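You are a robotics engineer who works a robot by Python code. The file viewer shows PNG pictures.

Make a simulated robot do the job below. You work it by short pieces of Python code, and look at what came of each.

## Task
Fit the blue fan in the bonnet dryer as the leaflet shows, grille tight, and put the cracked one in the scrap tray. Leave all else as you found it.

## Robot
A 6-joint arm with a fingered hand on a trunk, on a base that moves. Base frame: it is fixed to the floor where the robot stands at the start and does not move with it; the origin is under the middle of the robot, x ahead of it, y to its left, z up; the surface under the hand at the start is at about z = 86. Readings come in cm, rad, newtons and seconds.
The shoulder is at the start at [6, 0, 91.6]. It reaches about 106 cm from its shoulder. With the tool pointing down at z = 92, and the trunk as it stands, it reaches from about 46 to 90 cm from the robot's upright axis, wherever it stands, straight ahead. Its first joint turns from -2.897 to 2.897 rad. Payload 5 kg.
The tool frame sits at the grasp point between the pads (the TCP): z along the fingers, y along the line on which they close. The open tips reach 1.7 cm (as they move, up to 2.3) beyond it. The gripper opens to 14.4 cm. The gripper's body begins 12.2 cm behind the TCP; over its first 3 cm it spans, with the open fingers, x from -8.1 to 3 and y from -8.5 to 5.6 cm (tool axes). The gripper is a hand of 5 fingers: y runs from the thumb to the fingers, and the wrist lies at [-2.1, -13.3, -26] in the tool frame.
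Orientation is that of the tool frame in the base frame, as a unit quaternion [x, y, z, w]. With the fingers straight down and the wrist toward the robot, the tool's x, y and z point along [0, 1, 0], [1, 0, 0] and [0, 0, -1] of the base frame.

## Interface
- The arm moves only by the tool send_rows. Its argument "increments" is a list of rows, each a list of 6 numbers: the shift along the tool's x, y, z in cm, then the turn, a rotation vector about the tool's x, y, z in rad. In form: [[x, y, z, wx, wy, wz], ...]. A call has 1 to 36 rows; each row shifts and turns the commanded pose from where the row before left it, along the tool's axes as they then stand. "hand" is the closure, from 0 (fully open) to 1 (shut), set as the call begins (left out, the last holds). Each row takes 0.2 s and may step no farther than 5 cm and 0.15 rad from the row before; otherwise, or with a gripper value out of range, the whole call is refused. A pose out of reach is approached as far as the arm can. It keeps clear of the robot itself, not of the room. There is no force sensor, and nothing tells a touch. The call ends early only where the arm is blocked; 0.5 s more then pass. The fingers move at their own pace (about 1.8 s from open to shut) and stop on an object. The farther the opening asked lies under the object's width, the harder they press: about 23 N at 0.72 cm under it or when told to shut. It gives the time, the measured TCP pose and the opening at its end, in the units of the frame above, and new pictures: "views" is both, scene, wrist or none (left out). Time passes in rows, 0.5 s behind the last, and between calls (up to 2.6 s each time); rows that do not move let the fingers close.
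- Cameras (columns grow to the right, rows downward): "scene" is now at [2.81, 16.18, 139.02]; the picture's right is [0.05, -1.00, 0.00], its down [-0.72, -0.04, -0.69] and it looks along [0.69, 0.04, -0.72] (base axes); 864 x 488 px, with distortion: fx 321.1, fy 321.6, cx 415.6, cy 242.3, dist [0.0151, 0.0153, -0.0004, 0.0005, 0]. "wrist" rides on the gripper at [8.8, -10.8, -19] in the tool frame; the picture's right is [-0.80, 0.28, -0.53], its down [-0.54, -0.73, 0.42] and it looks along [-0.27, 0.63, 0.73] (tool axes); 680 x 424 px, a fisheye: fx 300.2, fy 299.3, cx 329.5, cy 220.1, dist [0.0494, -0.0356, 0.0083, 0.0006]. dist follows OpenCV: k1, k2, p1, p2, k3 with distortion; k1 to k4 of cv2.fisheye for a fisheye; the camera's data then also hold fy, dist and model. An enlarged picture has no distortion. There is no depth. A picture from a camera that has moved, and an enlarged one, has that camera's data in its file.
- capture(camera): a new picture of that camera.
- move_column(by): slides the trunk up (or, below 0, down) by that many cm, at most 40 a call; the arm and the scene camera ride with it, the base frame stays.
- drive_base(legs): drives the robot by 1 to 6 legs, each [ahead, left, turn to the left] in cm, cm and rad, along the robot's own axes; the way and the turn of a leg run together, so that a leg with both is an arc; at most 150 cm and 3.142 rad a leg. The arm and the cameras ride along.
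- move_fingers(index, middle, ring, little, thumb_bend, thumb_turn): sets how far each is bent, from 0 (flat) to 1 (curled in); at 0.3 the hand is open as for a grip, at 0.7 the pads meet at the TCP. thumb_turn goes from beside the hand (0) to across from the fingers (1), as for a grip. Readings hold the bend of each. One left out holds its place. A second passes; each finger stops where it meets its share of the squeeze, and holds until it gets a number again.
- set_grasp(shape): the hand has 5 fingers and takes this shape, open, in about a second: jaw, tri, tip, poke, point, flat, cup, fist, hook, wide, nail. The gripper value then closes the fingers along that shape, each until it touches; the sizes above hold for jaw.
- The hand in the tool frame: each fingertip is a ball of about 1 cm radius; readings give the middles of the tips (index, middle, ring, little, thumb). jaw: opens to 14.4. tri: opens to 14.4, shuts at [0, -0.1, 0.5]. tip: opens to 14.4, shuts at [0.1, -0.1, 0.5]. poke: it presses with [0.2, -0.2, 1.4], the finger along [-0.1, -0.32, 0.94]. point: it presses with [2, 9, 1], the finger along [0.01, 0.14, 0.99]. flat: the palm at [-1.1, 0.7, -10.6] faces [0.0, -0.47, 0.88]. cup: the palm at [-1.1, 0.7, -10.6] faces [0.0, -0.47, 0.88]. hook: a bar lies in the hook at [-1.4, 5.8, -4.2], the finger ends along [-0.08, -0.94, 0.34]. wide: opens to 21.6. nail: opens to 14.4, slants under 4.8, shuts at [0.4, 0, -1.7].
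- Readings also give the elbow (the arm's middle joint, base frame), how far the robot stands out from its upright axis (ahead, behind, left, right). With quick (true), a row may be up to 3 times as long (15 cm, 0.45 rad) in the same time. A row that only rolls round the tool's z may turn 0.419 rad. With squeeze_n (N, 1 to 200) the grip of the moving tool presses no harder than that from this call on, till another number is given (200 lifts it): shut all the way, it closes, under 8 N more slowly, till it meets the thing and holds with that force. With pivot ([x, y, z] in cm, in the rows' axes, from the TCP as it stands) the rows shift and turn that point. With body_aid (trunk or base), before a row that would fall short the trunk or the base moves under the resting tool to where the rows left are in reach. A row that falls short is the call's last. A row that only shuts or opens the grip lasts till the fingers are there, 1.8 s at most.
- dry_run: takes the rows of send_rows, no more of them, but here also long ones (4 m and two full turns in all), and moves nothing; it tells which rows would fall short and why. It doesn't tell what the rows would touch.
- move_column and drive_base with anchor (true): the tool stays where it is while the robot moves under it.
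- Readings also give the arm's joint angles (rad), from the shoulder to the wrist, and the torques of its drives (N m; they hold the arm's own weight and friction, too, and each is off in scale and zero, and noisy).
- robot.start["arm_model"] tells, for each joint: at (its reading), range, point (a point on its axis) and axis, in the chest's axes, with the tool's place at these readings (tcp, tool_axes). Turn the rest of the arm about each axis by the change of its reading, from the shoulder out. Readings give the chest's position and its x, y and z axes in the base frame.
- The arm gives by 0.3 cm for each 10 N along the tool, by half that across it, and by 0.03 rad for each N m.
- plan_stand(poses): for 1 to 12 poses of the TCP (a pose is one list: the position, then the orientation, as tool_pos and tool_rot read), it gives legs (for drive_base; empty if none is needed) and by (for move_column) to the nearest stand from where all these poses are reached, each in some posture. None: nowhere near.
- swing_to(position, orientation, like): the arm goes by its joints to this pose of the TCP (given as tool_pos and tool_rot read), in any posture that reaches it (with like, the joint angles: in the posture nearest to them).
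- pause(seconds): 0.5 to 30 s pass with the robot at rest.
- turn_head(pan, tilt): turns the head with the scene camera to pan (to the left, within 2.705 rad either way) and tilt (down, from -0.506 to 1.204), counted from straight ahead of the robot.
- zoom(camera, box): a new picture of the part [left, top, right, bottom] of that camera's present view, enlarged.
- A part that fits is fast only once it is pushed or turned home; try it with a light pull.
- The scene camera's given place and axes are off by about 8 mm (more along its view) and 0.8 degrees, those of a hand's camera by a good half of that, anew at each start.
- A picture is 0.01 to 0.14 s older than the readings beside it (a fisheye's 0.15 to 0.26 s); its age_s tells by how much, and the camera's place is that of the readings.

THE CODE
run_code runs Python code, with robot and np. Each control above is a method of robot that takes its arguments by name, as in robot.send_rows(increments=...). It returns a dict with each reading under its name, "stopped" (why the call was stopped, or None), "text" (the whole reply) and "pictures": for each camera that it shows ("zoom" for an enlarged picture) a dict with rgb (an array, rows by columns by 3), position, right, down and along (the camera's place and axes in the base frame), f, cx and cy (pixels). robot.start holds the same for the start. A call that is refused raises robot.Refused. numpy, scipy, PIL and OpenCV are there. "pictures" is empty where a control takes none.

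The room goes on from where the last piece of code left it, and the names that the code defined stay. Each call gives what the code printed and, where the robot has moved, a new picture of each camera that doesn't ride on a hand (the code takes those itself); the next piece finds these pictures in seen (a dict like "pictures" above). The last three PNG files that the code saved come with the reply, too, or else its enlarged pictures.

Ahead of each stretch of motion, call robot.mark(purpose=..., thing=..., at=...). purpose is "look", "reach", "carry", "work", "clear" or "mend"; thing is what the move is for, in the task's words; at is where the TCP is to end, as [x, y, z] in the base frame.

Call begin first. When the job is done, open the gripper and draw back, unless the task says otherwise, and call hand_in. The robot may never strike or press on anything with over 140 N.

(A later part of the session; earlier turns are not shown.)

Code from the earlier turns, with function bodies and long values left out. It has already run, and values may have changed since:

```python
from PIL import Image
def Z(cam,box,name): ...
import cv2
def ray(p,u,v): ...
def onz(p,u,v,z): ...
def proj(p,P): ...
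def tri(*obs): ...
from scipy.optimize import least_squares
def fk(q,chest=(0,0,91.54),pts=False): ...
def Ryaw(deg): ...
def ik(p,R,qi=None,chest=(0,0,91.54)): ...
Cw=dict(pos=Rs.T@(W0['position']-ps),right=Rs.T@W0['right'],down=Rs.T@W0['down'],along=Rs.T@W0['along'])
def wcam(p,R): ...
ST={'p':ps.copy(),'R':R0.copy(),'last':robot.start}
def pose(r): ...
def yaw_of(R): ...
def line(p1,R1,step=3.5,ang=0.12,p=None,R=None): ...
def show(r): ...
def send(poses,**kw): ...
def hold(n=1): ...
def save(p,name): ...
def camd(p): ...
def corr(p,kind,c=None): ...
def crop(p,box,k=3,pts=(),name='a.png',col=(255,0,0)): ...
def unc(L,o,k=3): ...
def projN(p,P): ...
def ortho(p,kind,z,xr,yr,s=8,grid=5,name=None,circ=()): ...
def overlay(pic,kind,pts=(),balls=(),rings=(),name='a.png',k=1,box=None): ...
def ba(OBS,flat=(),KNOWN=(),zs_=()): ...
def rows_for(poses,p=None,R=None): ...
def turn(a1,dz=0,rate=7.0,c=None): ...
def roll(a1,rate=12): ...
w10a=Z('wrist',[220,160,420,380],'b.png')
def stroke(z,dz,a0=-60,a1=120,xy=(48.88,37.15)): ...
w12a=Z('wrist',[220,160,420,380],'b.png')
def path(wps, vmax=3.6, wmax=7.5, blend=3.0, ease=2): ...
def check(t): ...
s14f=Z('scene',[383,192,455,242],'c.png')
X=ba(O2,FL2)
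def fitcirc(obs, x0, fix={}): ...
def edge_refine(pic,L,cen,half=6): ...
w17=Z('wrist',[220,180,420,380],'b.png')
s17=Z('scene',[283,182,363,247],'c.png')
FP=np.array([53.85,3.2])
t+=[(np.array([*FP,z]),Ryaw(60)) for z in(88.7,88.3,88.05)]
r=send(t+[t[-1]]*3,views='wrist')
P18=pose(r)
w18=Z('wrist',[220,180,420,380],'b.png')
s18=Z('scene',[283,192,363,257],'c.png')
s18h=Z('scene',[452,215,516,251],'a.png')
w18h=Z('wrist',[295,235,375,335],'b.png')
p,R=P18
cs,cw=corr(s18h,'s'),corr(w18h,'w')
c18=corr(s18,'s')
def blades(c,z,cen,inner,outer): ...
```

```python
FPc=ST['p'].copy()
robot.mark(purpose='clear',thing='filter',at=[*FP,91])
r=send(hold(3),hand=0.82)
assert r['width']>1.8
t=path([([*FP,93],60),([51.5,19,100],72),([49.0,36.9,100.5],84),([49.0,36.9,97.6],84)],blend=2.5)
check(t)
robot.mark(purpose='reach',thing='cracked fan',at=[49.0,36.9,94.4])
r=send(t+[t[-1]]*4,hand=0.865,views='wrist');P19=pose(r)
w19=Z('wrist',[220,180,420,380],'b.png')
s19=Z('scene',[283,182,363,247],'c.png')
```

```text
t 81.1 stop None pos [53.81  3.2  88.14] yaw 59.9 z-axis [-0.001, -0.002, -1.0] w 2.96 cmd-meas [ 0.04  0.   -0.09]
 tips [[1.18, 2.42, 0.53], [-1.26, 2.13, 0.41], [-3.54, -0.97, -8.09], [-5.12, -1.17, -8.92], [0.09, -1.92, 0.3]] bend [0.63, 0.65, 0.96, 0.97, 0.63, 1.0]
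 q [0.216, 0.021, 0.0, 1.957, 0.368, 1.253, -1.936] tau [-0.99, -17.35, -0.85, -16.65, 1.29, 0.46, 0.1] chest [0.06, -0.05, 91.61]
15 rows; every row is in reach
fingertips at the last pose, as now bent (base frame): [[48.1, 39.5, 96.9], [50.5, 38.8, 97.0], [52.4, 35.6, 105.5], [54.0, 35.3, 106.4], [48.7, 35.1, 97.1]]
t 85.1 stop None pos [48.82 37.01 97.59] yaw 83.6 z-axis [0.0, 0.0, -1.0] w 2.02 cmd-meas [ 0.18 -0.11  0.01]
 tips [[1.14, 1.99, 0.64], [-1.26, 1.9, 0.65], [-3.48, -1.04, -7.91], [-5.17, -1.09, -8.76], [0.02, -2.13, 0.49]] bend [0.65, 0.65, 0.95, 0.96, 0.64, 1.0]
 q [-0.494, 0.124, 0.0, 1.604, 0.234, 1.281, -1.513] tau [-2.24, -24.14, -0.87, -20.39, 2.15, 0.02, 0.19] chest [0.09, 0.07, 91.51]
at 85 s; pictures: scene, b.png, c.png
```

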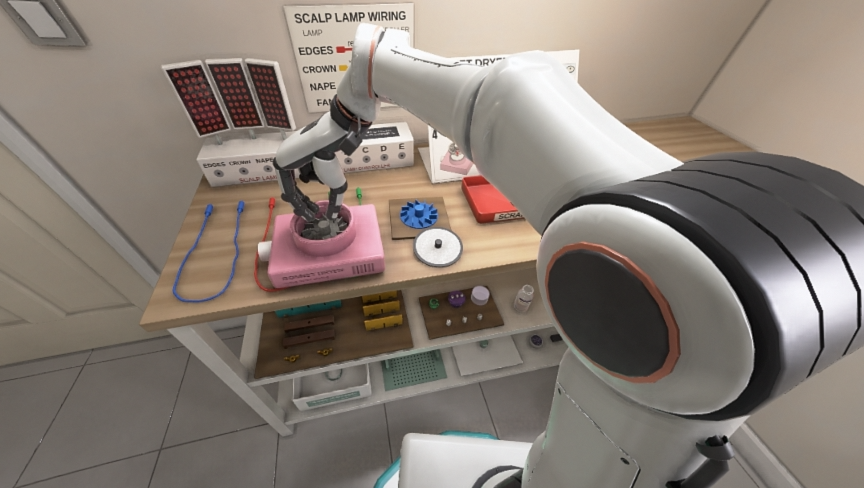

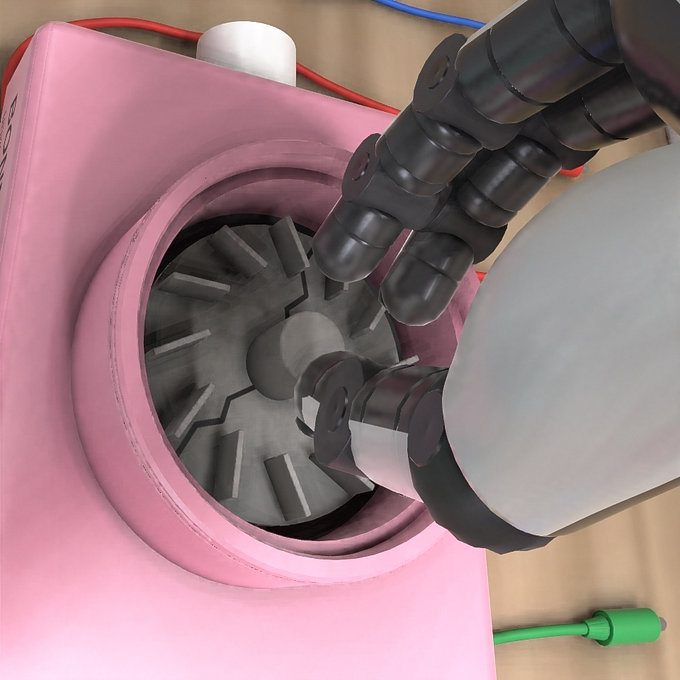

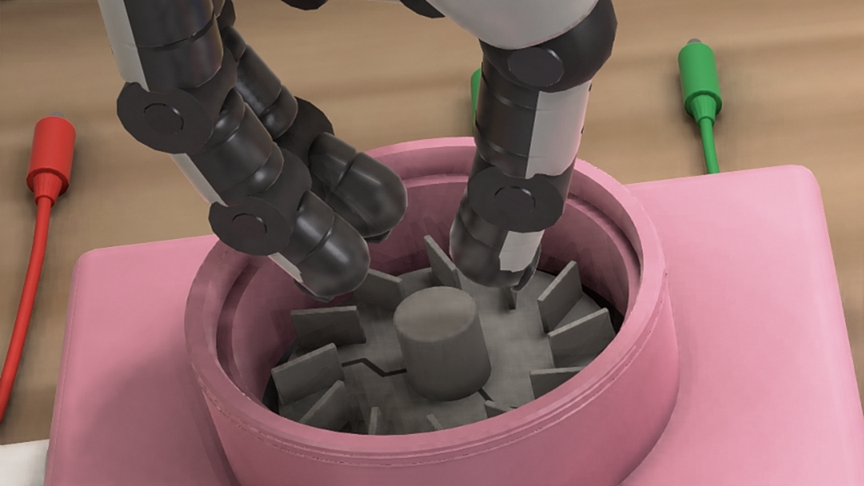

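```python
s19b=Z('scene',[380,190,490,275],'a.png')
S19=seen['scene']
c=corr(s19b,'s')
for P,Q in t[:8]: print(P,round(yaw_of(Q),1))
print(projN(c,np.array([X[k] for k in('bBL','bBR','bFL','bFR','hub')])))
```

```text
[53.85  3.2  89.16] 60.0
[53.83  3.32 91.31] 60.1
[53.6   4.85 93.63] 61.3
[53.17  7.78 95.03] 63.5
[52.72 10.81 96.37] 65.8
[52.27 13.83 97.71] 68.1
[51.82 16.85 99.04] 70.4
[51.37 19.98 99.91] 72.6
[[167.96  55.41]
 [474.51  38.44]
 [184.82 274.04]
 [529.76 250.45]
 [340.92  99.76]]
at 85 s; pictures: a.png
```

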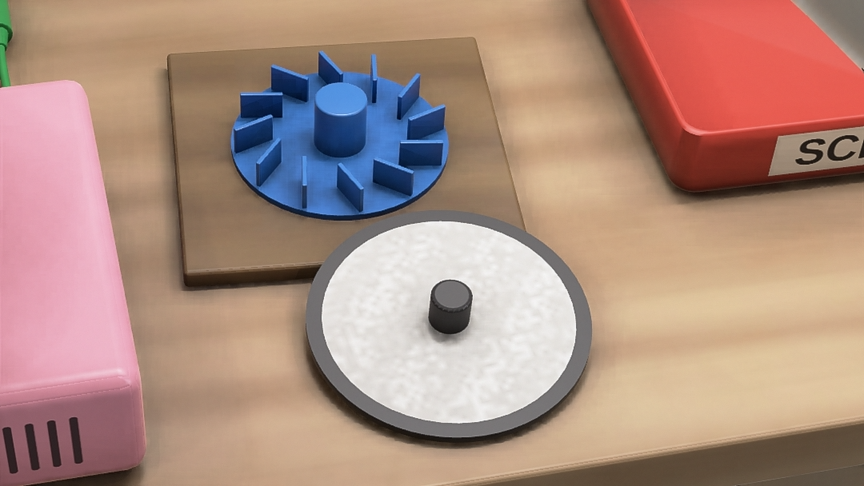

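```python
p,R=P19
cw,cs=corr(w19,'w'),corr(s19,'s')
hw=edge_refine(w19,[(281,345),(286,326),(300,314),(318,312),(335,320),(344,337),(284,365)],np.array([313,346]),3)
hs=edge_refine(s19,[(394,317),(402,298),(425,287),(450,287),(472,297),(478,310)],np.array([436,312]),3)
print(tri((cw,313,346),(cs,436,311)))
f=fitcirc([(w19,'w',hw),(s19,'s',hs)],[49,37,94.1,1.1]);print(f,'tool',R.T@(f[0][:3]-p))
for a,b in [((308,267),(355,308)),((288,217),(292,312)),((229,288),(334,344)),((175,274),(272,371))]: print(tri((cw,*a),(cs,*b)))
H0=f[0][:3]
overlay(w19,'w',[],[],[(H0,1.1),(H0-[0,0,2.4],1.1),(H0-[0,0,1],2.88),(H0-[0,0,2.4],4.6)],'a.png',2,(130,190,450,550))
overlay(s19,'s',[],[],[(H0,1.1),(H0-[0,0,2.4],1.1),(H0-[0,0,1],2.88),(H0-[0,0,2.4],4.6)],'b.png',2,(240,200,650,460))
```

```text
(array([49.21, 37.13, 94.03]), [0.07, 0.07])
(array([49.36, 37.22, 93.77,  1.11]), 0.029) tool [-0.51  0.27  3.82]
(array([47.86, 38.69, 95.29]), [0.08, 0.08])
(array([46.55, 39.57, 96.18]), [0.1, 0.1])
(array([45.68, 37.69, 95.82]), [0.69, 0.69])
(array([43.99, 37.93, 96.31]), [1.36, 1.36])
at 85 s; pictures: a.png, b.png
```

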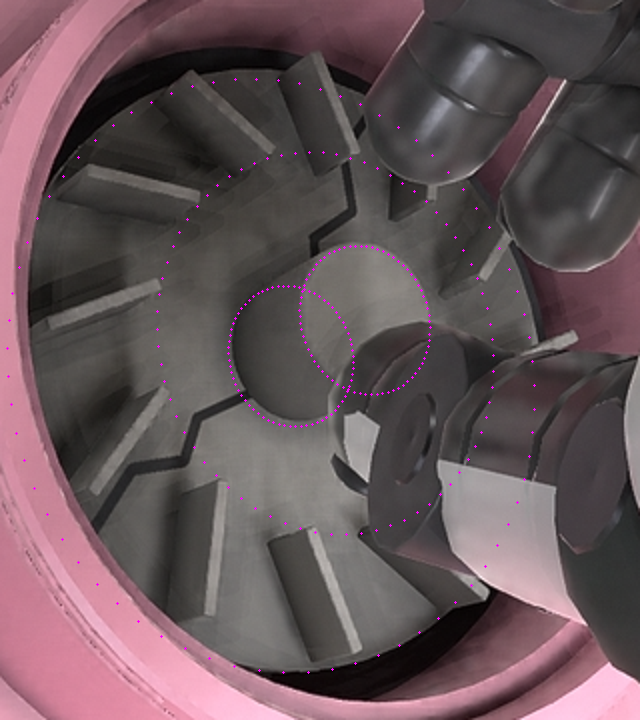

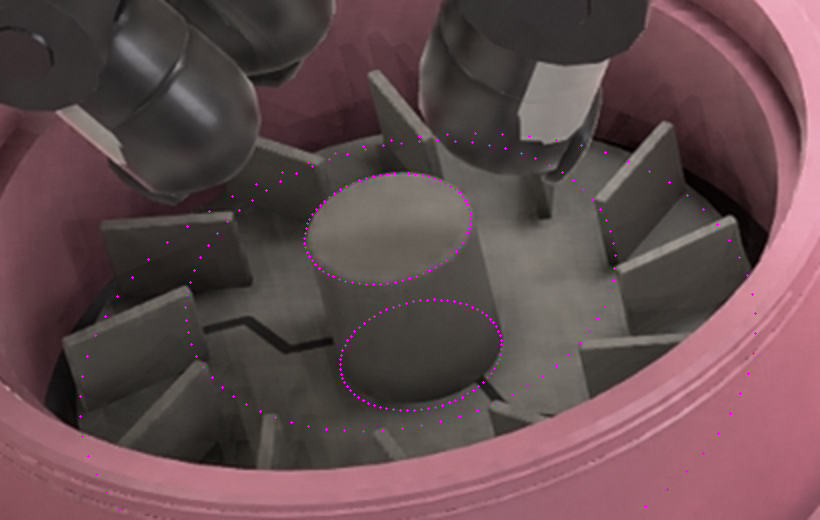

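```python
def toolcam(pic):
    c=camd(pic);c['position']=Cw['pos'].copy()
    for k in('right','down','along'): c[k]=Cw[k].copy()
    return corr(c,'w')
def tz(pic,u,v,z): return onz(toolcam(pic),u,v,z)
for z in(3.4,3.55,3.7,3.85): print(z,tz(w19,313,346,z))
print('filter knob in grip',tz(w18h,280,288,0.42),tz(w17,363,306,0.42))
print('grille knob',tz(w12a,372,347,0.0),tz(w10a,372,343,0.0))
# blade inner corners: fit circle r=2.88 in tool frame
bi=unc([(356,153),(272,151),(199,196),(161,285),(165,391),(223,480),(313,529),(481,278),(524,352)],(130,190),2)
def fit_tool(pic,L,r,x0):
    s=least_squares(lambda x:[np.linalg.norm(tz(pic,u,v,x[2])[:2]-x[:2])-r for u,v in L],x0);x=s.x
    ang=np.array([np.degrees(np.arctan2(*(tz(pic,u,v,x[2])[:2]-x[:2])[::-1])) for u,v in L])
    return x,np.abs(s.fun).max().round(3),(ang%30).round(1)
print(fit_tool(w19,bi,2.88,[0,0,4.6]))
bo=unc([(318,55),(190,73),(91,172),(48,323),(93,492),(210,615),(358,651),(486,595),(577,337)],(130,190),2)
print(fit_tool(w19,bo,4.46,[0,0,4.6]))
```

```text
3.4 [-0.04  0.14  3.4 ]
3.55 [-0.1   0.22  3.55]
3.7 [-0.16  0.29  3.7 ]
3.85 [-0.22  0.36  3.85]
filter knob in grip [0.15 0.4  0.42] [0.2  0.42 0.42]
grille knob [-0.03  0.12  0.  ] [0.01 0.23 0.  ]
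(array([ 0.11, -0.23,  3.59]), np.float64(0.273), array([12.1, 12.8, 14.2, 15.4, 16.8, 18.3, 17.7, 12.9,  6.9]))
(array([-0.09,  0.15,  4.45]), np.float64(0.03), array([3.5, 3.3, 3. , 3.2, 3.1, 3.1, 3.1, 3.1, 3.2]))
at 85 s; pictures: none, as the robot has not moved
```

```python
tg=ST['p']+ST['R']@np.array([-0.09,0.05,3.2])
robot.mark(purpose='reach',thing='cracked fan',at=tg.tolist())
t=[(ST['p']+(tg-ST['p'])*s,ST['R']) for s in(0.35,0.65,0.85,0.95,1)]
r=send(t+[t[-1]])
r=send(hold(5),hand=1.0,squeeze_n=20,views='wrist');P20=pose(r);C20=ST['p'].copy()
w20=Z('wrist',[220,180,420,380],'b.png')
s20=Z('scene',[283,182,363,247],'c.png')
```

```text
t 86.7 stop None pos [49.17 37.04 94.63] yaw 83.5 z-axis [0.002, 0.002, -1.0] w 1.9 cmd-meas [-0.08 -0.1  -0.23]
 tips [[1.14, 1.99, 0.64], [-1.23, 1.78, 0.54], [-3.48, -1.04, -7.91], [-5.17, -1.09, -8.76], [0.07, -2.09, 0.44]] bend [0.65, 0.66, 0.95, 0.96, 0.65, 1.0]
 q [-0.494, 0.134, 0.0, 1.665, 0.284, 1.203, -1.536] tau [-3.02, -19.85, -0.65, -16.0, 1.2, -0.21, 0.2] chest [0.06, 0.04, 91.51]
t 88.2 stop None pos [49.05 37.01 94.22] yaw 83.5 z-axis [0.002, -0.002, -1.0] w 1.45 cmd-meas [ 0.04 -0.07  0.18]
 tips [[1.21, 1.58, 0.62], [-1.26, 1.32, 0.41], [-3.44, -0.86, -8.92], [-5.15, -0.91, -9.68], [-0.03, -1.81, 0.38]] bend [0.67, 0.69, 1.0, 1.0, 0.65, 1.0]
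 q [-0.494, 0.136, 0.0, 1.667, 0.284, 1.204, -1.539] tau [-2.42, -22.17, -0.79, -19.81, 2.07, -0.36, 0.15] chest [0.07, 0.05, 91.51]
at 88 s; pictures: scene, b.png, c.png
```

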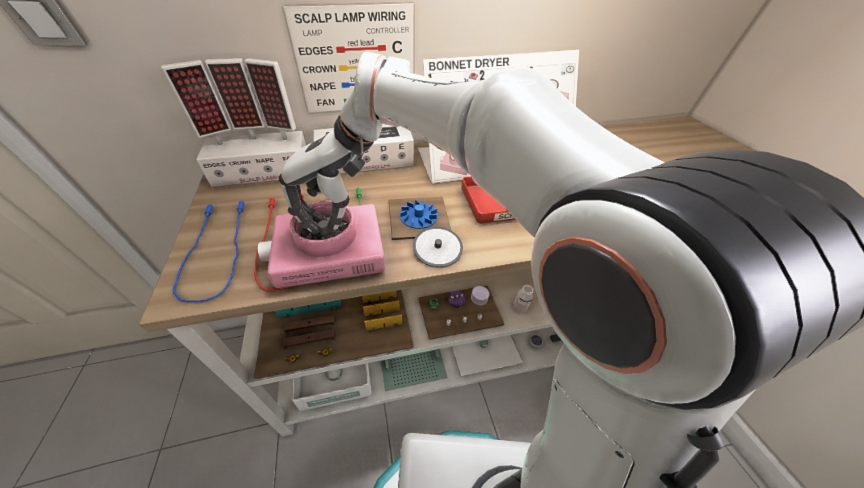

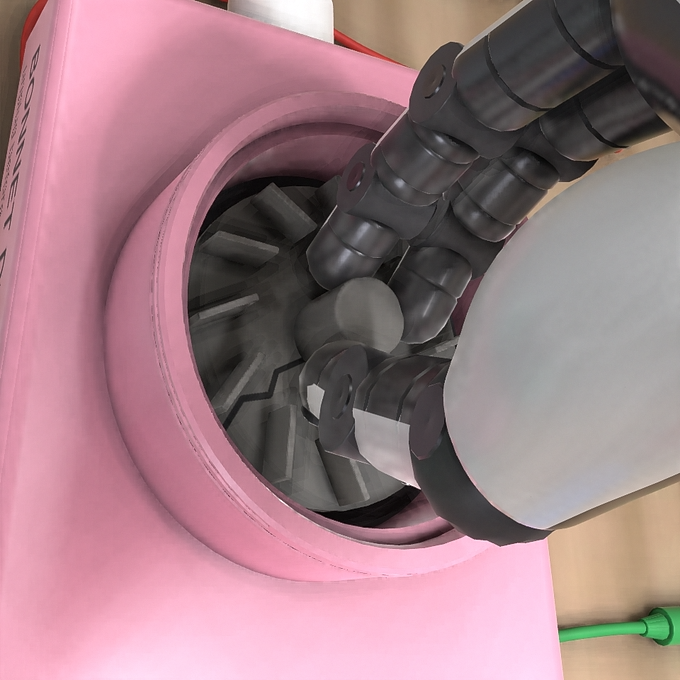

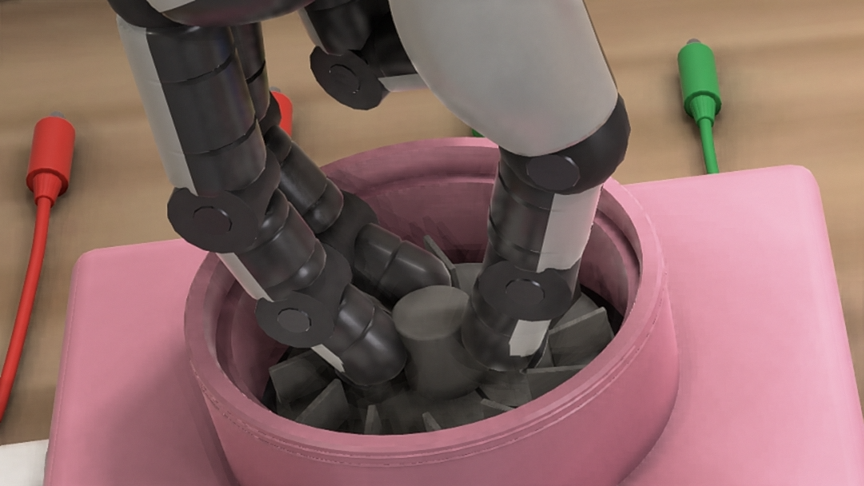

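```python
robot.mark(purpose='work',thing='cracked fan',at=(C20+[0,0,2.4]).tolist())
t=[(C20+[0,0,z],ST['R']) for z in(0.2,0.45,0.7,1.0,1.4,1.9,2.4)]
r=send(t+[t[-1]]*2,views='wrist');P21=pose(r)
w21=Z('wrist',[220,180,420,380],'b.png')
s21=Z('scene',[283,182,363,247],'c.png')
```

```text
t 90.2 stop None pos [49.06 36.92 96.65] yaw 83.5 z-axis [0.002, -0.002, -1.0] w 1.38 cmd-meas [0.03 0.02 0.15]
 tips [[1.37, 1.65, 0.61], [-1.2, 1.38, 0.4], [-3.59, -0.64, -9.3], [-5.35, -0.76, -10.01], [-0.02, -1.8, 0.42]] bend [0.66, 0.68, 1.0, 1.0, 0.66, 1.0]
 q [-0.492, 0.129, 0.0, 1.618, 0.248, 1.262, -1.522] tau [-2.33, -23.83, -0.78, -20.84, 2.22, 0.05, 0.23] chest [0.09, 0.07, 91.51]
at 90 s; pictures: scene, b.png, c.png
```

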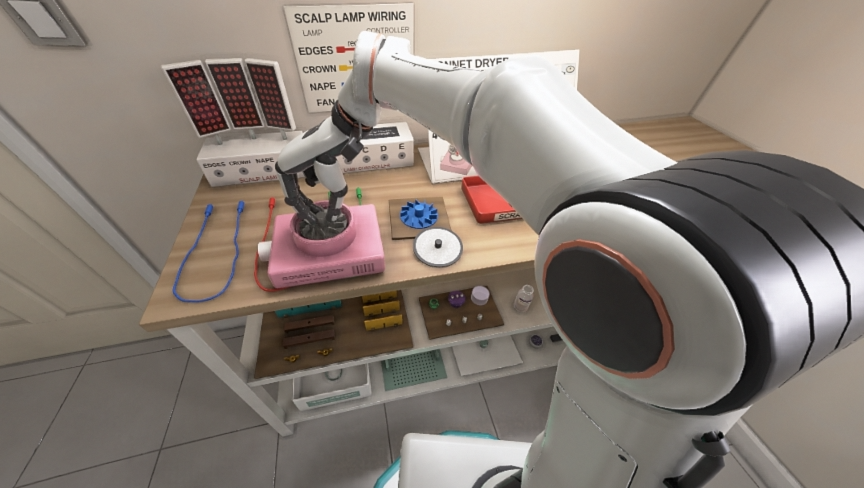

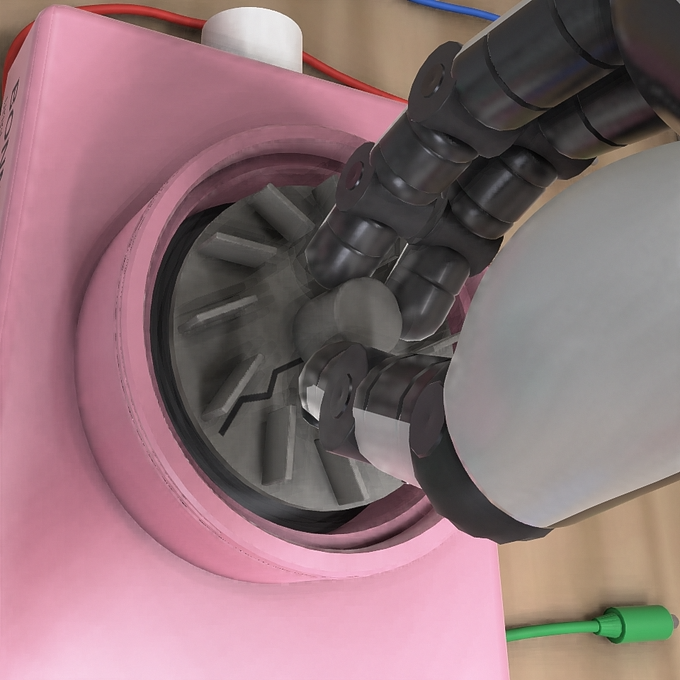

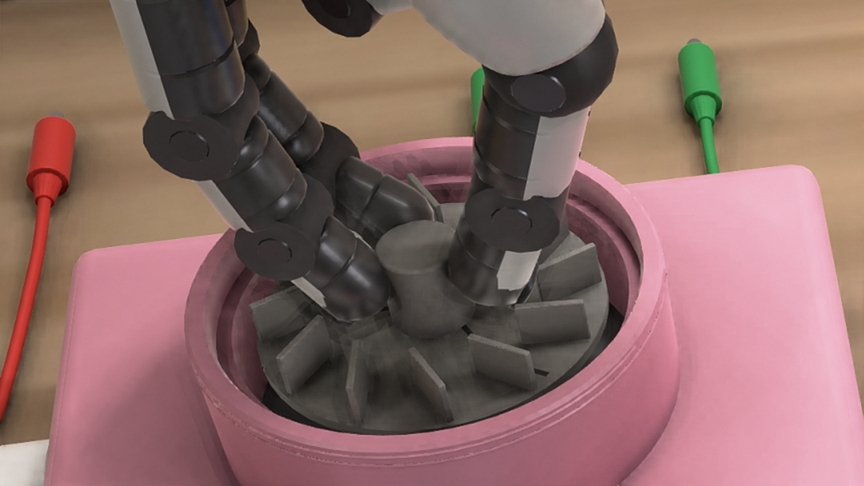

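```python
TP=np.array([69.4,-2.1])
t=path([([*C20[:2],101],84),([64,6,98.5],56),([*TP,95.5],50),([*TP,90.2],50)],blend=2.5,vmax=3.4)
t+=[(np.array([*TP,z]),Ryaw(50)) for z in(89.6,89.2,88.9)]
check(t)
robot.mark(purpose='carry',thing='cracked fan',at=[*TP,88.9])
r=send(t+[t[-1]]*3,views='wrist');P22=pose(r)
w22=Z('wrist',[200,150,440,400],'b.png')
s22=Z('scene',[293,202,353,247],'c.png')
```

```text
21 rows; every row is in reach
fingertips at the last pose, as now bent (base frame): [[69.3, -0.1, 88.1], [71.0, -1.8, 88.2], [71.6, -4.9, 98.0], [72.7, -6.2, 98.7], [68.1, -3.5, 88.3]]
t 95.1 stop None pos [69.39 -2.23 89.02] yaw 49.8 z-axis [0.0, 0.0, -1.0] w 1.37 cmd-meas [ 0.01  0.13 -0.12]
 tips [[1.18, 1.46, 0.43], [-1.32, 1.29, 0.57], [-3.59, -0.64, -9.3], [-5.35, -0.76, -10.01], [0.06, -1.75, 0.33]] bend [0.67, 0.69, 1.0, 1.0, 0.65, 1.0]
 q [0.239, 0.401, 0.0, 1.45, 0.312, 1.257, -1.717] tau [-1.93, -27.79, -0.76, -17.59, 1.78, 0.07, 0.13] chest [0.06, 0.02, 91.55]
at 95 s; pictures: scene, b.png, c.png
```

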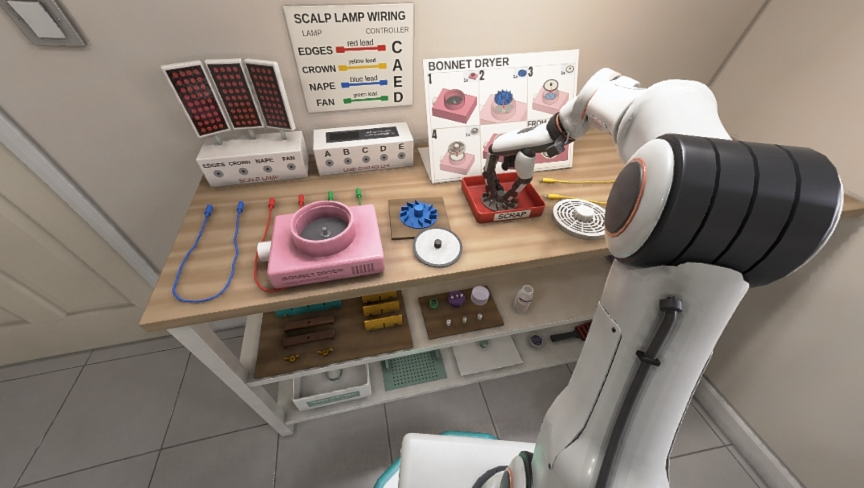

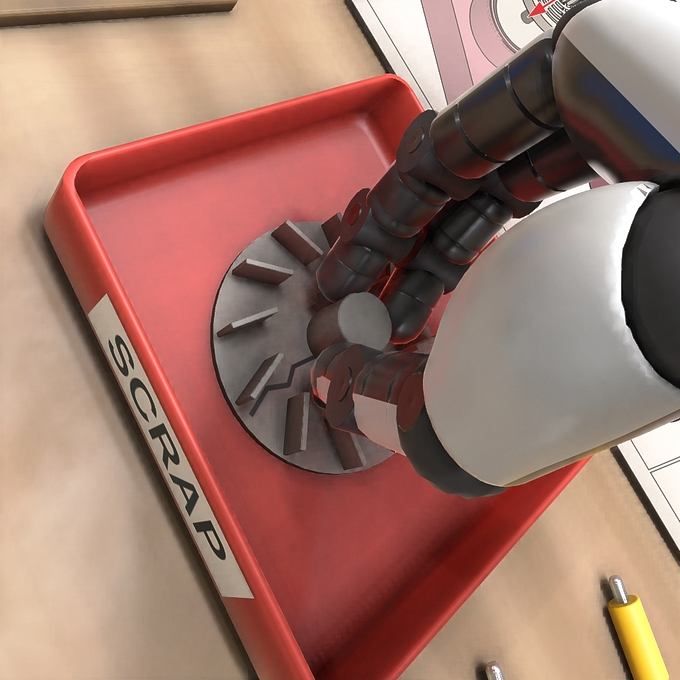

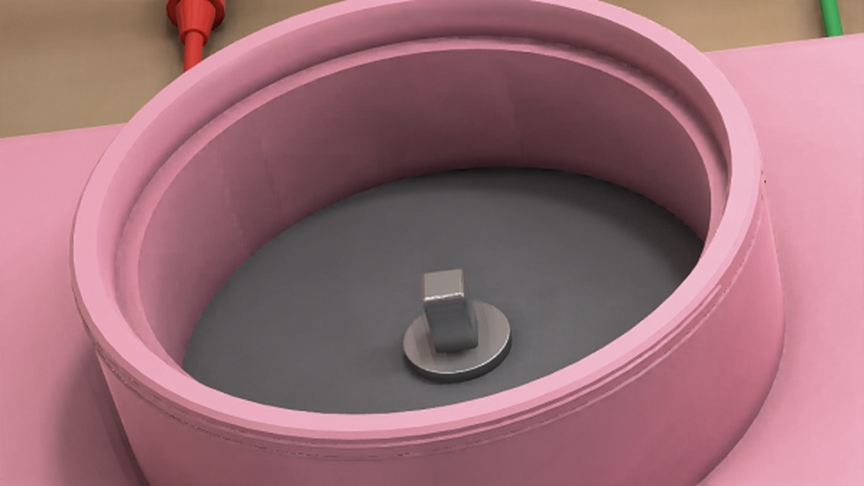

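```python
c=corr(s22,'s')
for z in(92.8,93.0,93.2):
    Q=np.array([onz(c,u,v,z) for u,v in[(424,273),(461,269),(464.5,294),(425,298)]])
    e=np.roll(Q,-1,0)-Q
    print(z,Q.mean(0),np.linalg.norm(e,axis=1),np.degrees(np.arctan2(e[:,1],e[:,0]))%90)
for z in(91.3,91.5,91.7): print('shoulder',fitcirc([(s22,'s',[(403,343),(412,320),(490,304),(507,318),(509,338),(495,360),(460,373),(425,369)])],[49,37,z,1.1],{2:z}))
print('foot',onz(c,436,352,91.5),onz(c,477,347,91.5))
robot.mark(purpose='clear',thing='cracked fan',at=[*TP,94])
r=send(hold(4),hand=0.7)
if min(abs(r['fingertips'][i][1]) for i in(0,1,4))<2.5: r=send(hold(2))
r=send(line([*TP,94.2],ST['R'],step=2.0),views='wrist')
save(r['pictures']['wrist'],'a.png')
s23=Z('scene',[450,160,560,235],'c.png')
```

```text
92.8 [49.16 37.08 92.8 ] [0.69 0.71 0.73 0.7 ] [13.82 19.94 13.15 16.62]
93.0 [48.96 36.99 93.  ] [0.69 0.71 0.73 0.7 ] [13.82 19.94 13.15 16.62]
93.2 [48.76 36.89 93.2 ] [0.68 0.7  0.72 0.69] [13.82 19.94 13.15 16.62]
shoulder (array([49.25, 37.14, 91.3 ,  1.02]), 0.02)
shoulder (array([49.05, 37.05, 91.5 ,  1.02]), 0.02)
shoulder (array([48.86, 36.96, 91.7 ,  1.01]), 0.02)
foot [48.6  37.33 91.5 ] [48.8  36.59 91.5 ]
t 97.4 stop None pos [69.52 -2.13 89.31] yaw 49.7 z-axis [0.015, 0.007, -1.0] w 4.5 cmd-meas [-0.12  0.03 -0.41]
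 tips [[1.21, 3.08, 0.48], [-1.21, 3.4, 0.44], [-3.5, -1.06, -7.87], [-5.16, -1.15, -8.78], [-0.03, -3.44, 0.51]] bend [0.59, 0.57, 0.95, 0.96, 0.58, 1.0]
 q [0.244, 0.394, 0.0, 1.456, 0.33, 1.255, -1.731] tau [-2.17, -25.43, -0.72, -16.86, 1.99, 0.4, 0.23] chest [0.04, 0.04, 91.55]
t 99.1 stop None pos [69.22 -2.21 93.87] yaw 49.8 z-axis [-0.002, 0.001, -1.0] w 4.22 cmd-meas [0.18 0.11 0.33]
 tips [[1.17, 3.15, 0.56], [-1.23, 3.16, 0.58], [-3.5, -1.06, -7.87], [-5.16, -1.15, -8.78], [0.01, -3.33, 0.41]] bend [0.58, 0.58, 0.95, 0.96, 0.58, 1.0]
 q [0.241, 0.377, 0.0, 1.361, 0.239, 1.372, -1.681] tau [-2.63, -30.48, -0.83, -19.95, 2.41, 0.31, 0.26] chest [0.08, 0.03, 91.54]
at 99 s; pictures: scene, a.png, c.png
```

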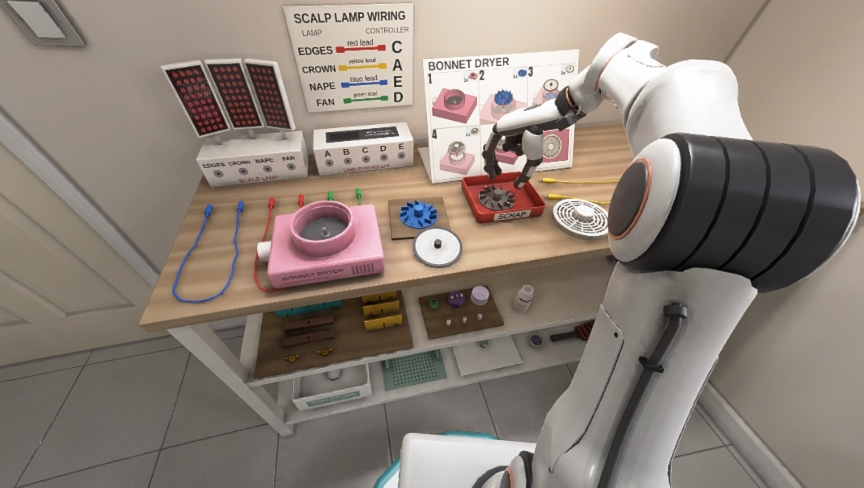

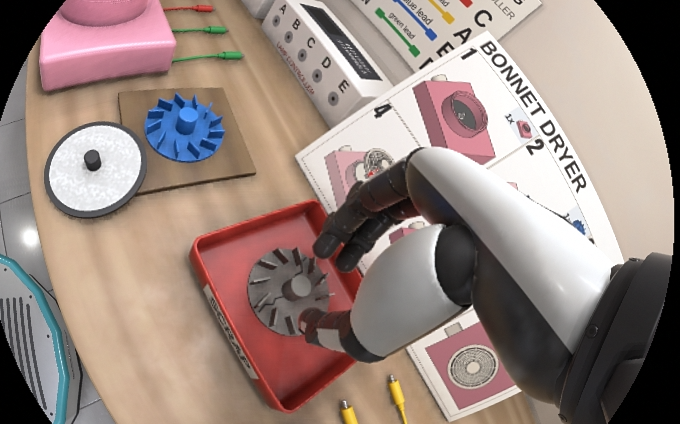

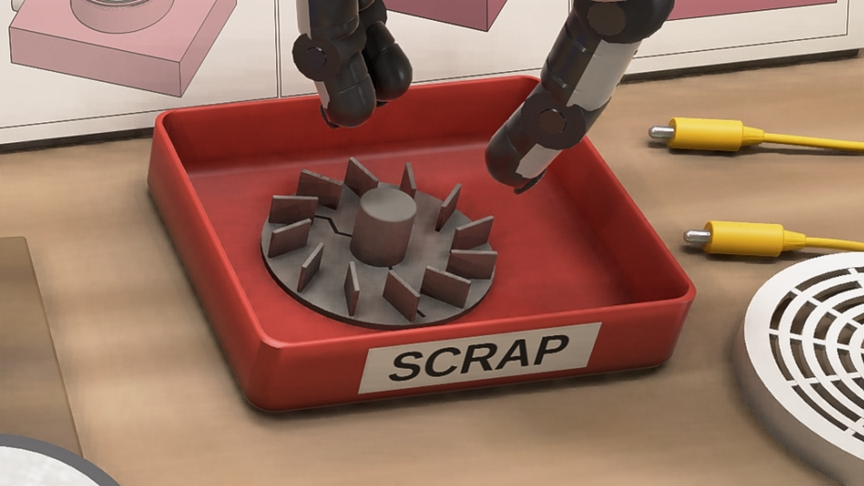

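```python
BH=X['hub'].copy()
Rb=Ryaw(78.0);pb=np.r_[BH[:2],92.7]-Rb@np.array([0,0.12,0])
t=path([([67.5,3,96],56),([*pb[:2],96],78),(pb,78)],blend=2.5,vmax=3.2)
check(t)
robot.mark(purpose='reach',thing='blue fan',at=[*pb[:2],89.5])
r=send(t+[t[-1]]*4,hand=0.865,views='wrist');P24=pose(r)
w24=Z('wrist',[220,180,420,380],'b.png')
s24=Z('scene',[383,182,463,247],'c.png')
```

```text
10 rows; every row is in reach
fingertips at the last pose, as now bent (base frame): [[60.9, 21.5, 91.9], [63.3, 21.1, 91.9], [64.6, 16.5, 100.4], [66.1, 16.0, 101.3], [60.7, 15.0, 92.1]]
t 102.0 stop None pos [61.37 18.47 92.41] yaw 77.6 z-axis [0.0, 0.002, -1.0] w 1.96 cmd-meas [ 0.1  -0.24  0.29]
 tips [[1.31, 2.02, 0.48], [-1.28, 1.87, 0.63], [-3.6, -1.01, -7.82], [-5.16, -1.15, -8.78], [0.06, -1.99, 0.44]] bend [0.65, 0.65, 0.95, 0.96, 0.65, 1.0]
 q [-0.087, 0.288, 0.0, 1.518, 0.26, 1.419, -1.88] tau [-2.24, -27.62, -0.73, -19.6, 2.45, 0.92, 0.24] chest [0.07, 0.07, 91.55]
at 102 s; pictures: scene, b.png, c.png
```

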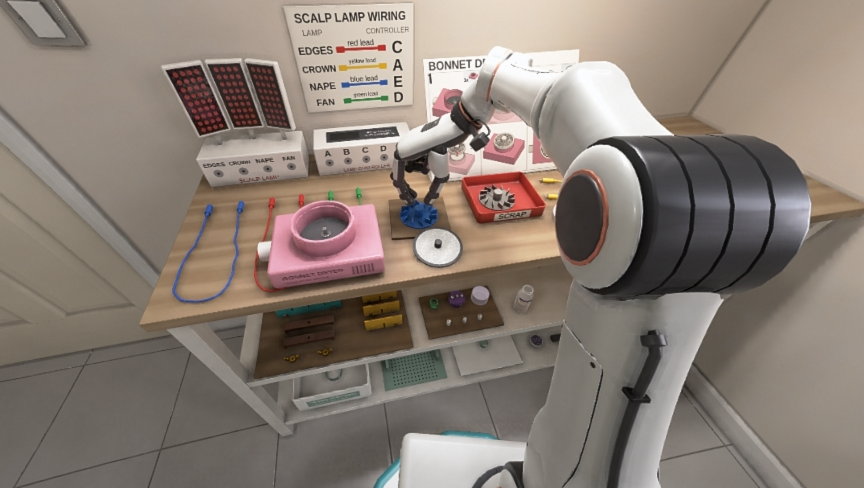

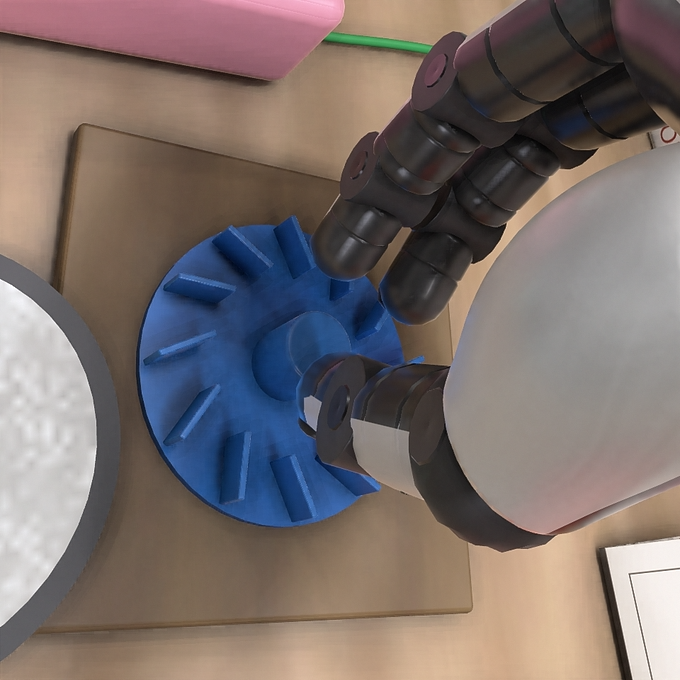

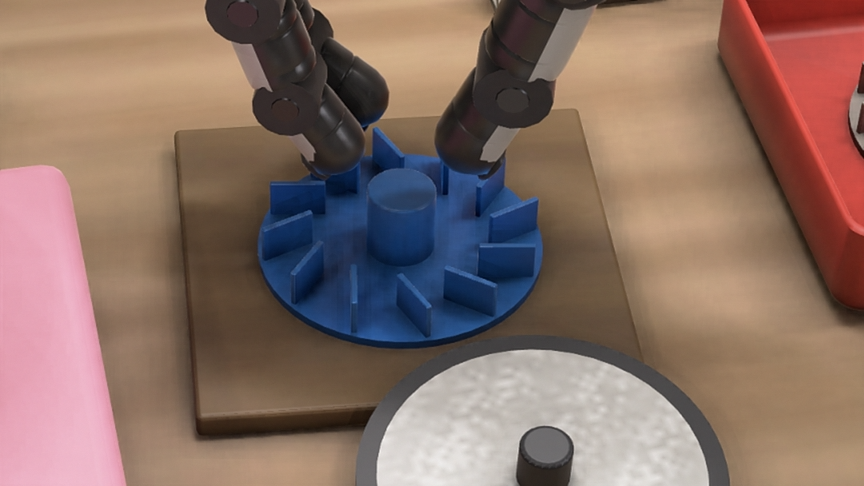

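```python
bo24=[(293,216),(230,227),(181,275),(158,351),(181,436),(241,499),(316,517),(380,489),(423,357)]
crop(w24,(130,190,450,550),3,bo24,'a.png')
print(fit_tool(w24,bo24,4.46,[0,0,4.4]))
print(tz(w24,319,345,3.3))
```

```text
(array([-0.18,  0.1 ,  4.22]), np.float64(0.046), array([3.2, 3.3, 3.5, 3.6, 3.5, 2.9, 2.5, 2.6, 2.4]))
[-0.17  0.22  3.3 ]
at 102 s; pictures: a.png
```

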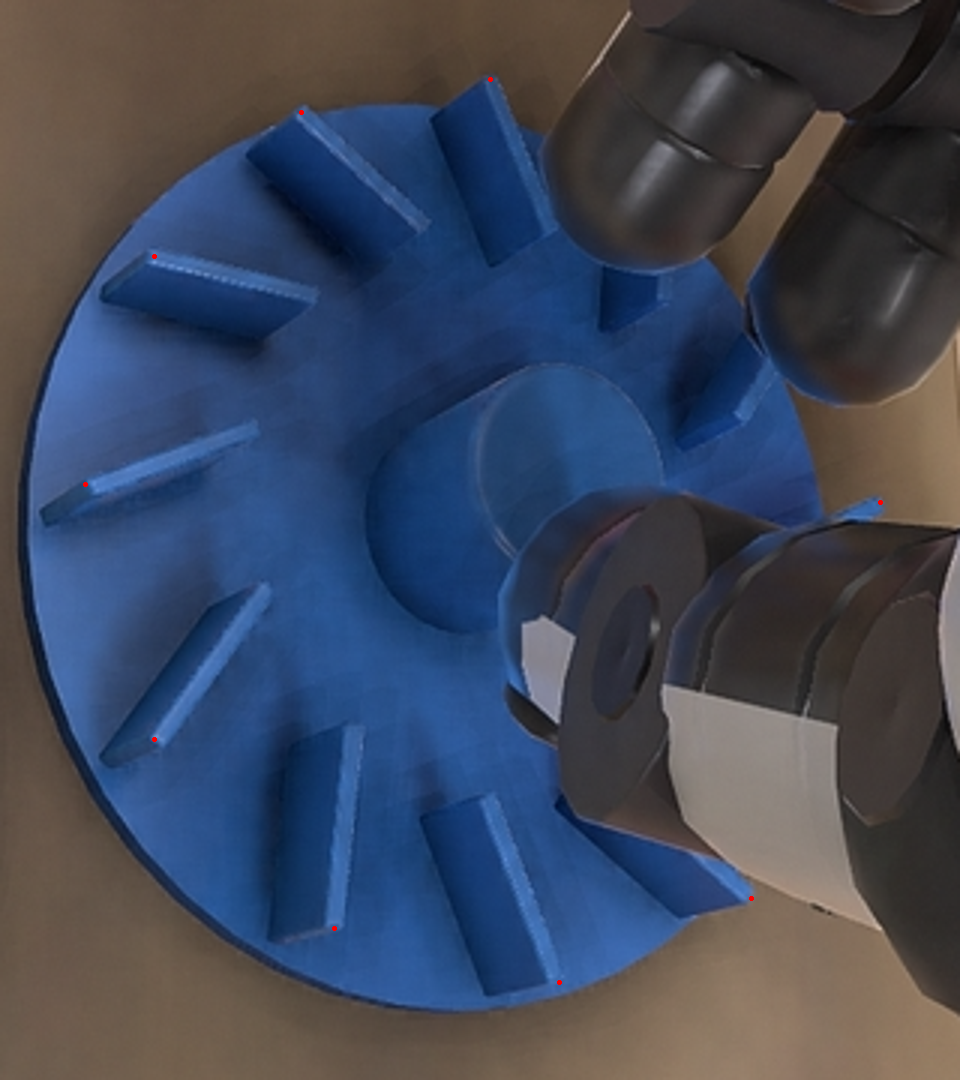

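```python
tg=ST['p']+ST['R']@np.array([-0.16,0.0,2.98])
robot.mark(purpose='reach',thing='blue fan',at=tg.tolist())
t=[(ST['p']+(tg-ST['p'])*s,ST['R']) for s in(0.35,0.65,0.85,0.95,1)]
r=send(t+[t[-1]])
r=send(hold(6),hand=1.0,squeeze_n=20,views='wrist');P25=pose(r);C25=ST['p'].copy()
w25=Z('wrist',[220,180,420,380],'b.png')
s25=Z('scene',[383,182,463,247],'c.png')
```

```text
t 103.7 stop None pos [61.56 18.38 89.66] yaw 77.6 z-axis [0.002, 0.002, -1.0] w 1.94 cmd-meas [ 0.07 -0.19  0.06]
 tips [[1.31, 2.02, 0.48], [-1.19, 2.03, 0.48], [-3.6, -1.01, -7.82], [-5.16, -1.15, -8.78], [0.06, -1.99, 0.44]] bend [0.65, 0.65, 0.95, 0.96, 0.65, 1.0]
 q [-0.086, 0.309, 0.0, 1.56, 0.298, 1.358, -1.901] tau [-1.67, -26.52, -0.7, -17.8, 1.84, 0.6, 0.18] chest [0.06, 0.07, 91.55]
t 105.4 stop None pos [61.65 18.27 89.64] yaw 77.6 z-axis [0.002, 0.002, -1.0] w 1.34 cmd-meas [-0.02 -0.08  0.08]
 tips [[1.24, 1.51, 0.52], [-1.35, 1.44, 0.46], [-3.46, -0.9, -8.98], [-5.18, -0.98, -9.79], [-0.03, -1.78, 0.38]] bend [0.67, 0.68, 1.0, 1.0, 0.65, 1.0]
 q [-0.086, 0.309, 0.0, 1.562, 0.3, 1.356, -1.904] tau [-2.25, -27.76, -0.67, -19.0, 2.31, 0.95, 0.22] chest [0.07, 0.07, 91.55]
at 105 s; pictures: scene, b.png, c.png
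```

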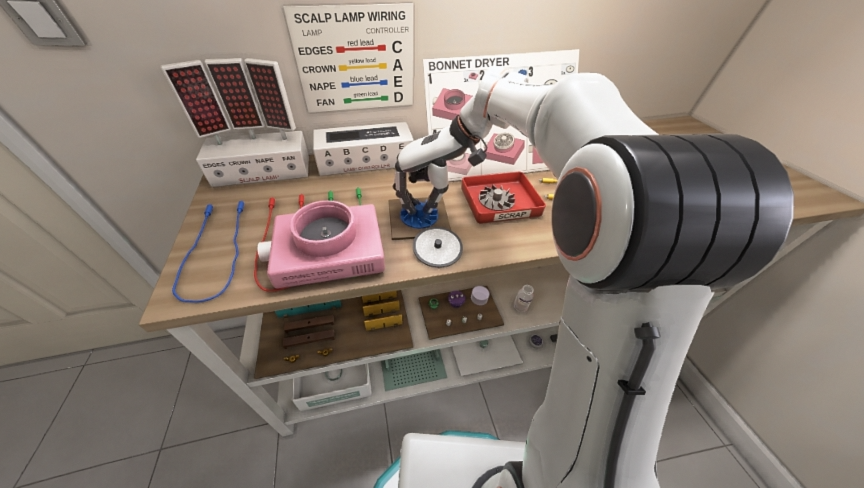

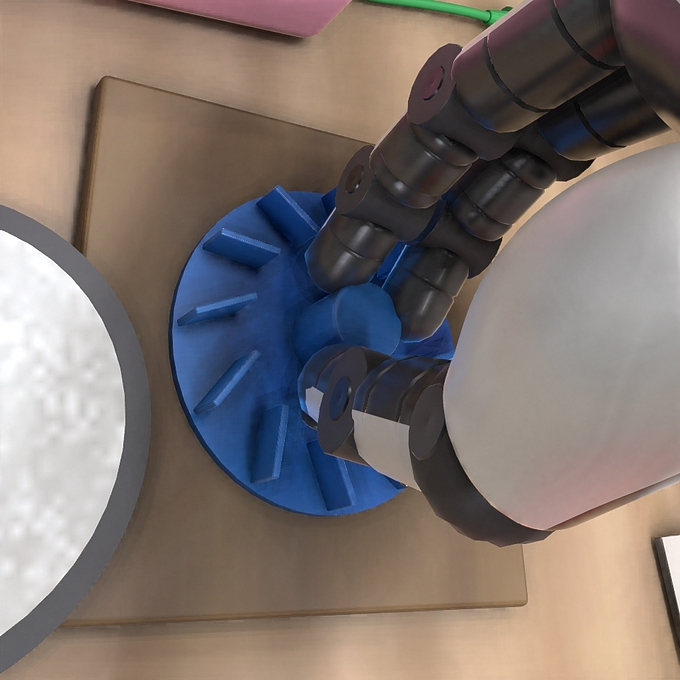

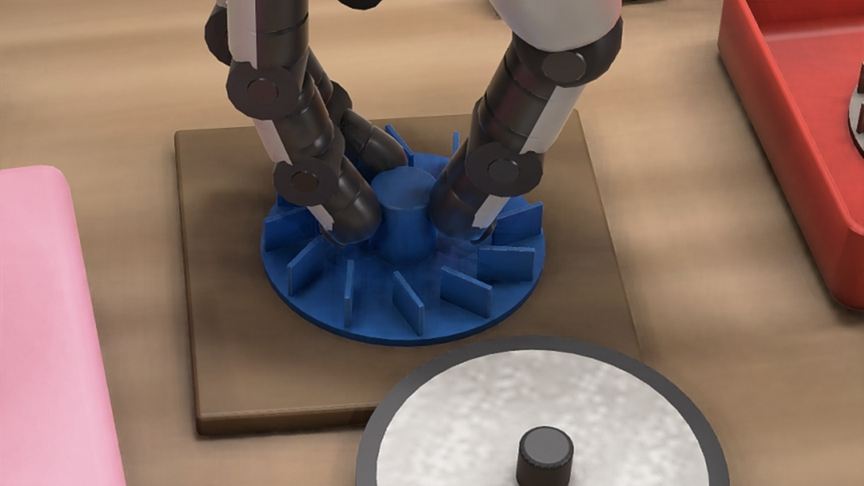

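```python
pd=np.array([49.04,36.96])
t=path([([*C25[:2],99],78),([52,33,101],83),([*pd,100.5],85.5),([*pd,96.8],85.5)],blend=2.0,vmax=3.0)
check(t)
robot.mark(purpose='carry',thing='blue fan',at=[*pd,94.3])
r=send(t+[t[-1]]*4,views='wrist');P26=pose(r)
w26=Z('wrist',[220,180,420,380],'b.png')
s26=Z('scene',[283,182,363,247],'c.png')
```

```text
14 rows; every row is in reach
fingertips at the last pose, as now bent (base frame): [[48.0, 38.7, 96.1], [50.5, 38.4, 96.1], [52.5, 35.9, 105.6], [54.2, 35.7, 106.4], [49.0, 35.3, 96.2]]
t 109.7 stop None pos [48.96 37.07 96.7 ] yaw 85.3 z-axis [-0.002, -0.004, -1.0] w 1.32 cmd-meas [ 0.08 -0.11  0.1 ]
 tips [[1.24, 1.51, 0.52], [-1.35, 1.44, 0.46], [-3.55, -0.58, -9.23], [-5.18, -0.67, -9.97], [-0.03, -1.78, 0.38]] bend [0.67, 0.68, 1.0, 1.0, 0.66, 1.0]
 q [-0.49, 0.138, 0.0, 1.611, 0.248, 1.285, -1.559] tau [-1.96, -24.08, -0.81, -20.99, 2.32, 0.24, 0.19] chest [0.17, 0.1, 91.68]
at 110 s; pictures: scene, b.png, c.png
```

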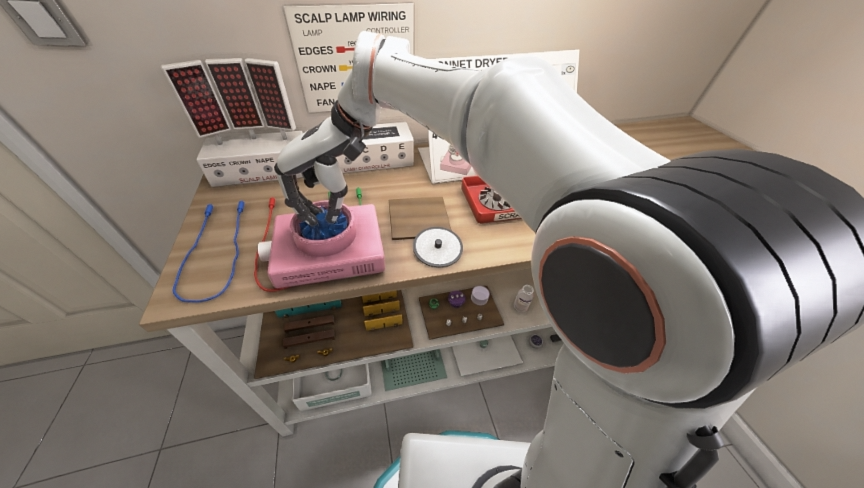

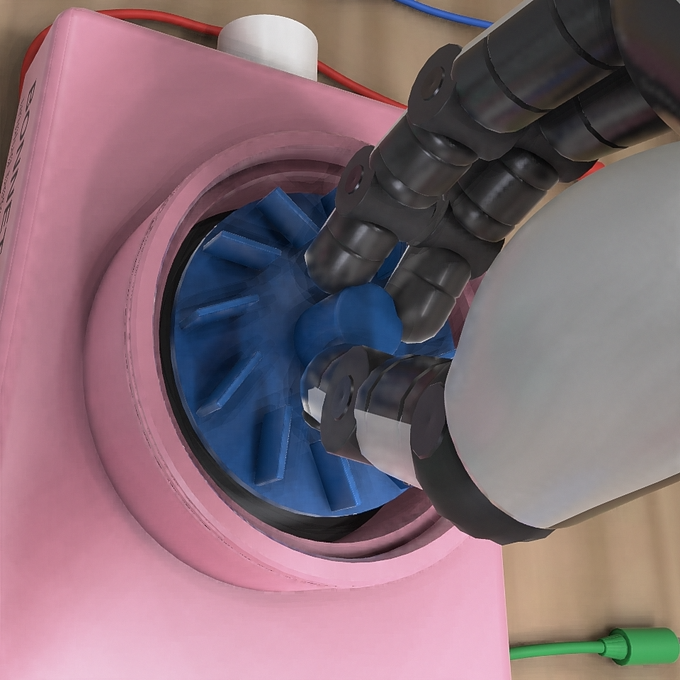

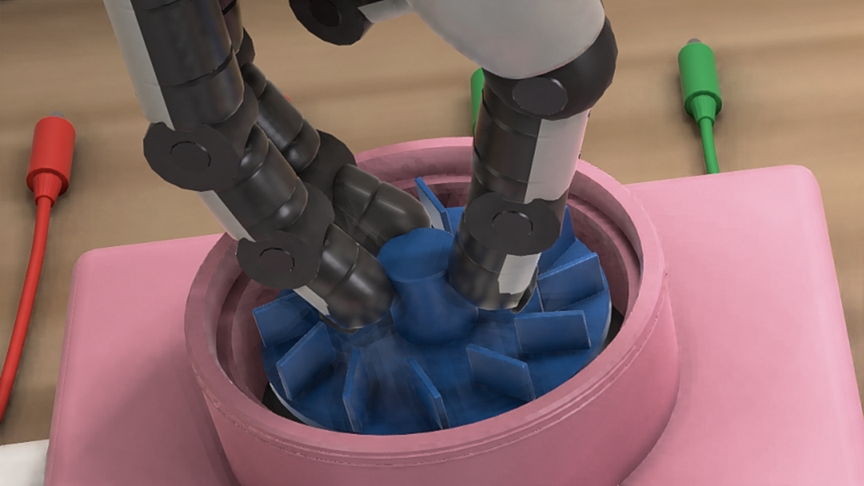

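```python
def polar(pic,cen,z,r0=3.5,r1=7,name=None,n=720):
    c=toolcam(pic);a=np.radians(np.arange(n)*360/n);rr=np.arange(r0,r1,0.0125)
    P=np.stack([cen[0]+rr[:,None]*np.cos(a),cen[1]+rr[:,None]*np.sin(a),np.full((len(rr),n),z)],-1)
    uv=projN(c,P).astype(np.float32);im=cv2.remap(pic['rgb'],uv[...,0],uv[...,1],cv2.INTER_CUBIC)
    return im,rr
i1,rr=polar(w19,(-0.09,0.15),97.59-95.3);i2,_=polar(w21,(0,0.1),96.7-95.3);i3,_=polar(w26,(0,0.1),96.7-95.3)
Image.fromarray(np.vstack([i1,i2,i3])).save('a.png')
bo26=[(278,187),(222,232),(195,314),(217,407),(279,478),(355,506)]
bo21=[(272,185),(218,232),(194,316),(220,409),(288,479),(368,502)]
crop(w26,(150,170,420,530),3,bo26,'b.png');crop(w21,(150,170,420,530),3,bo21,'c.png')
```

```text
at 110 s; pictures: a.png, b.png, c.png
```

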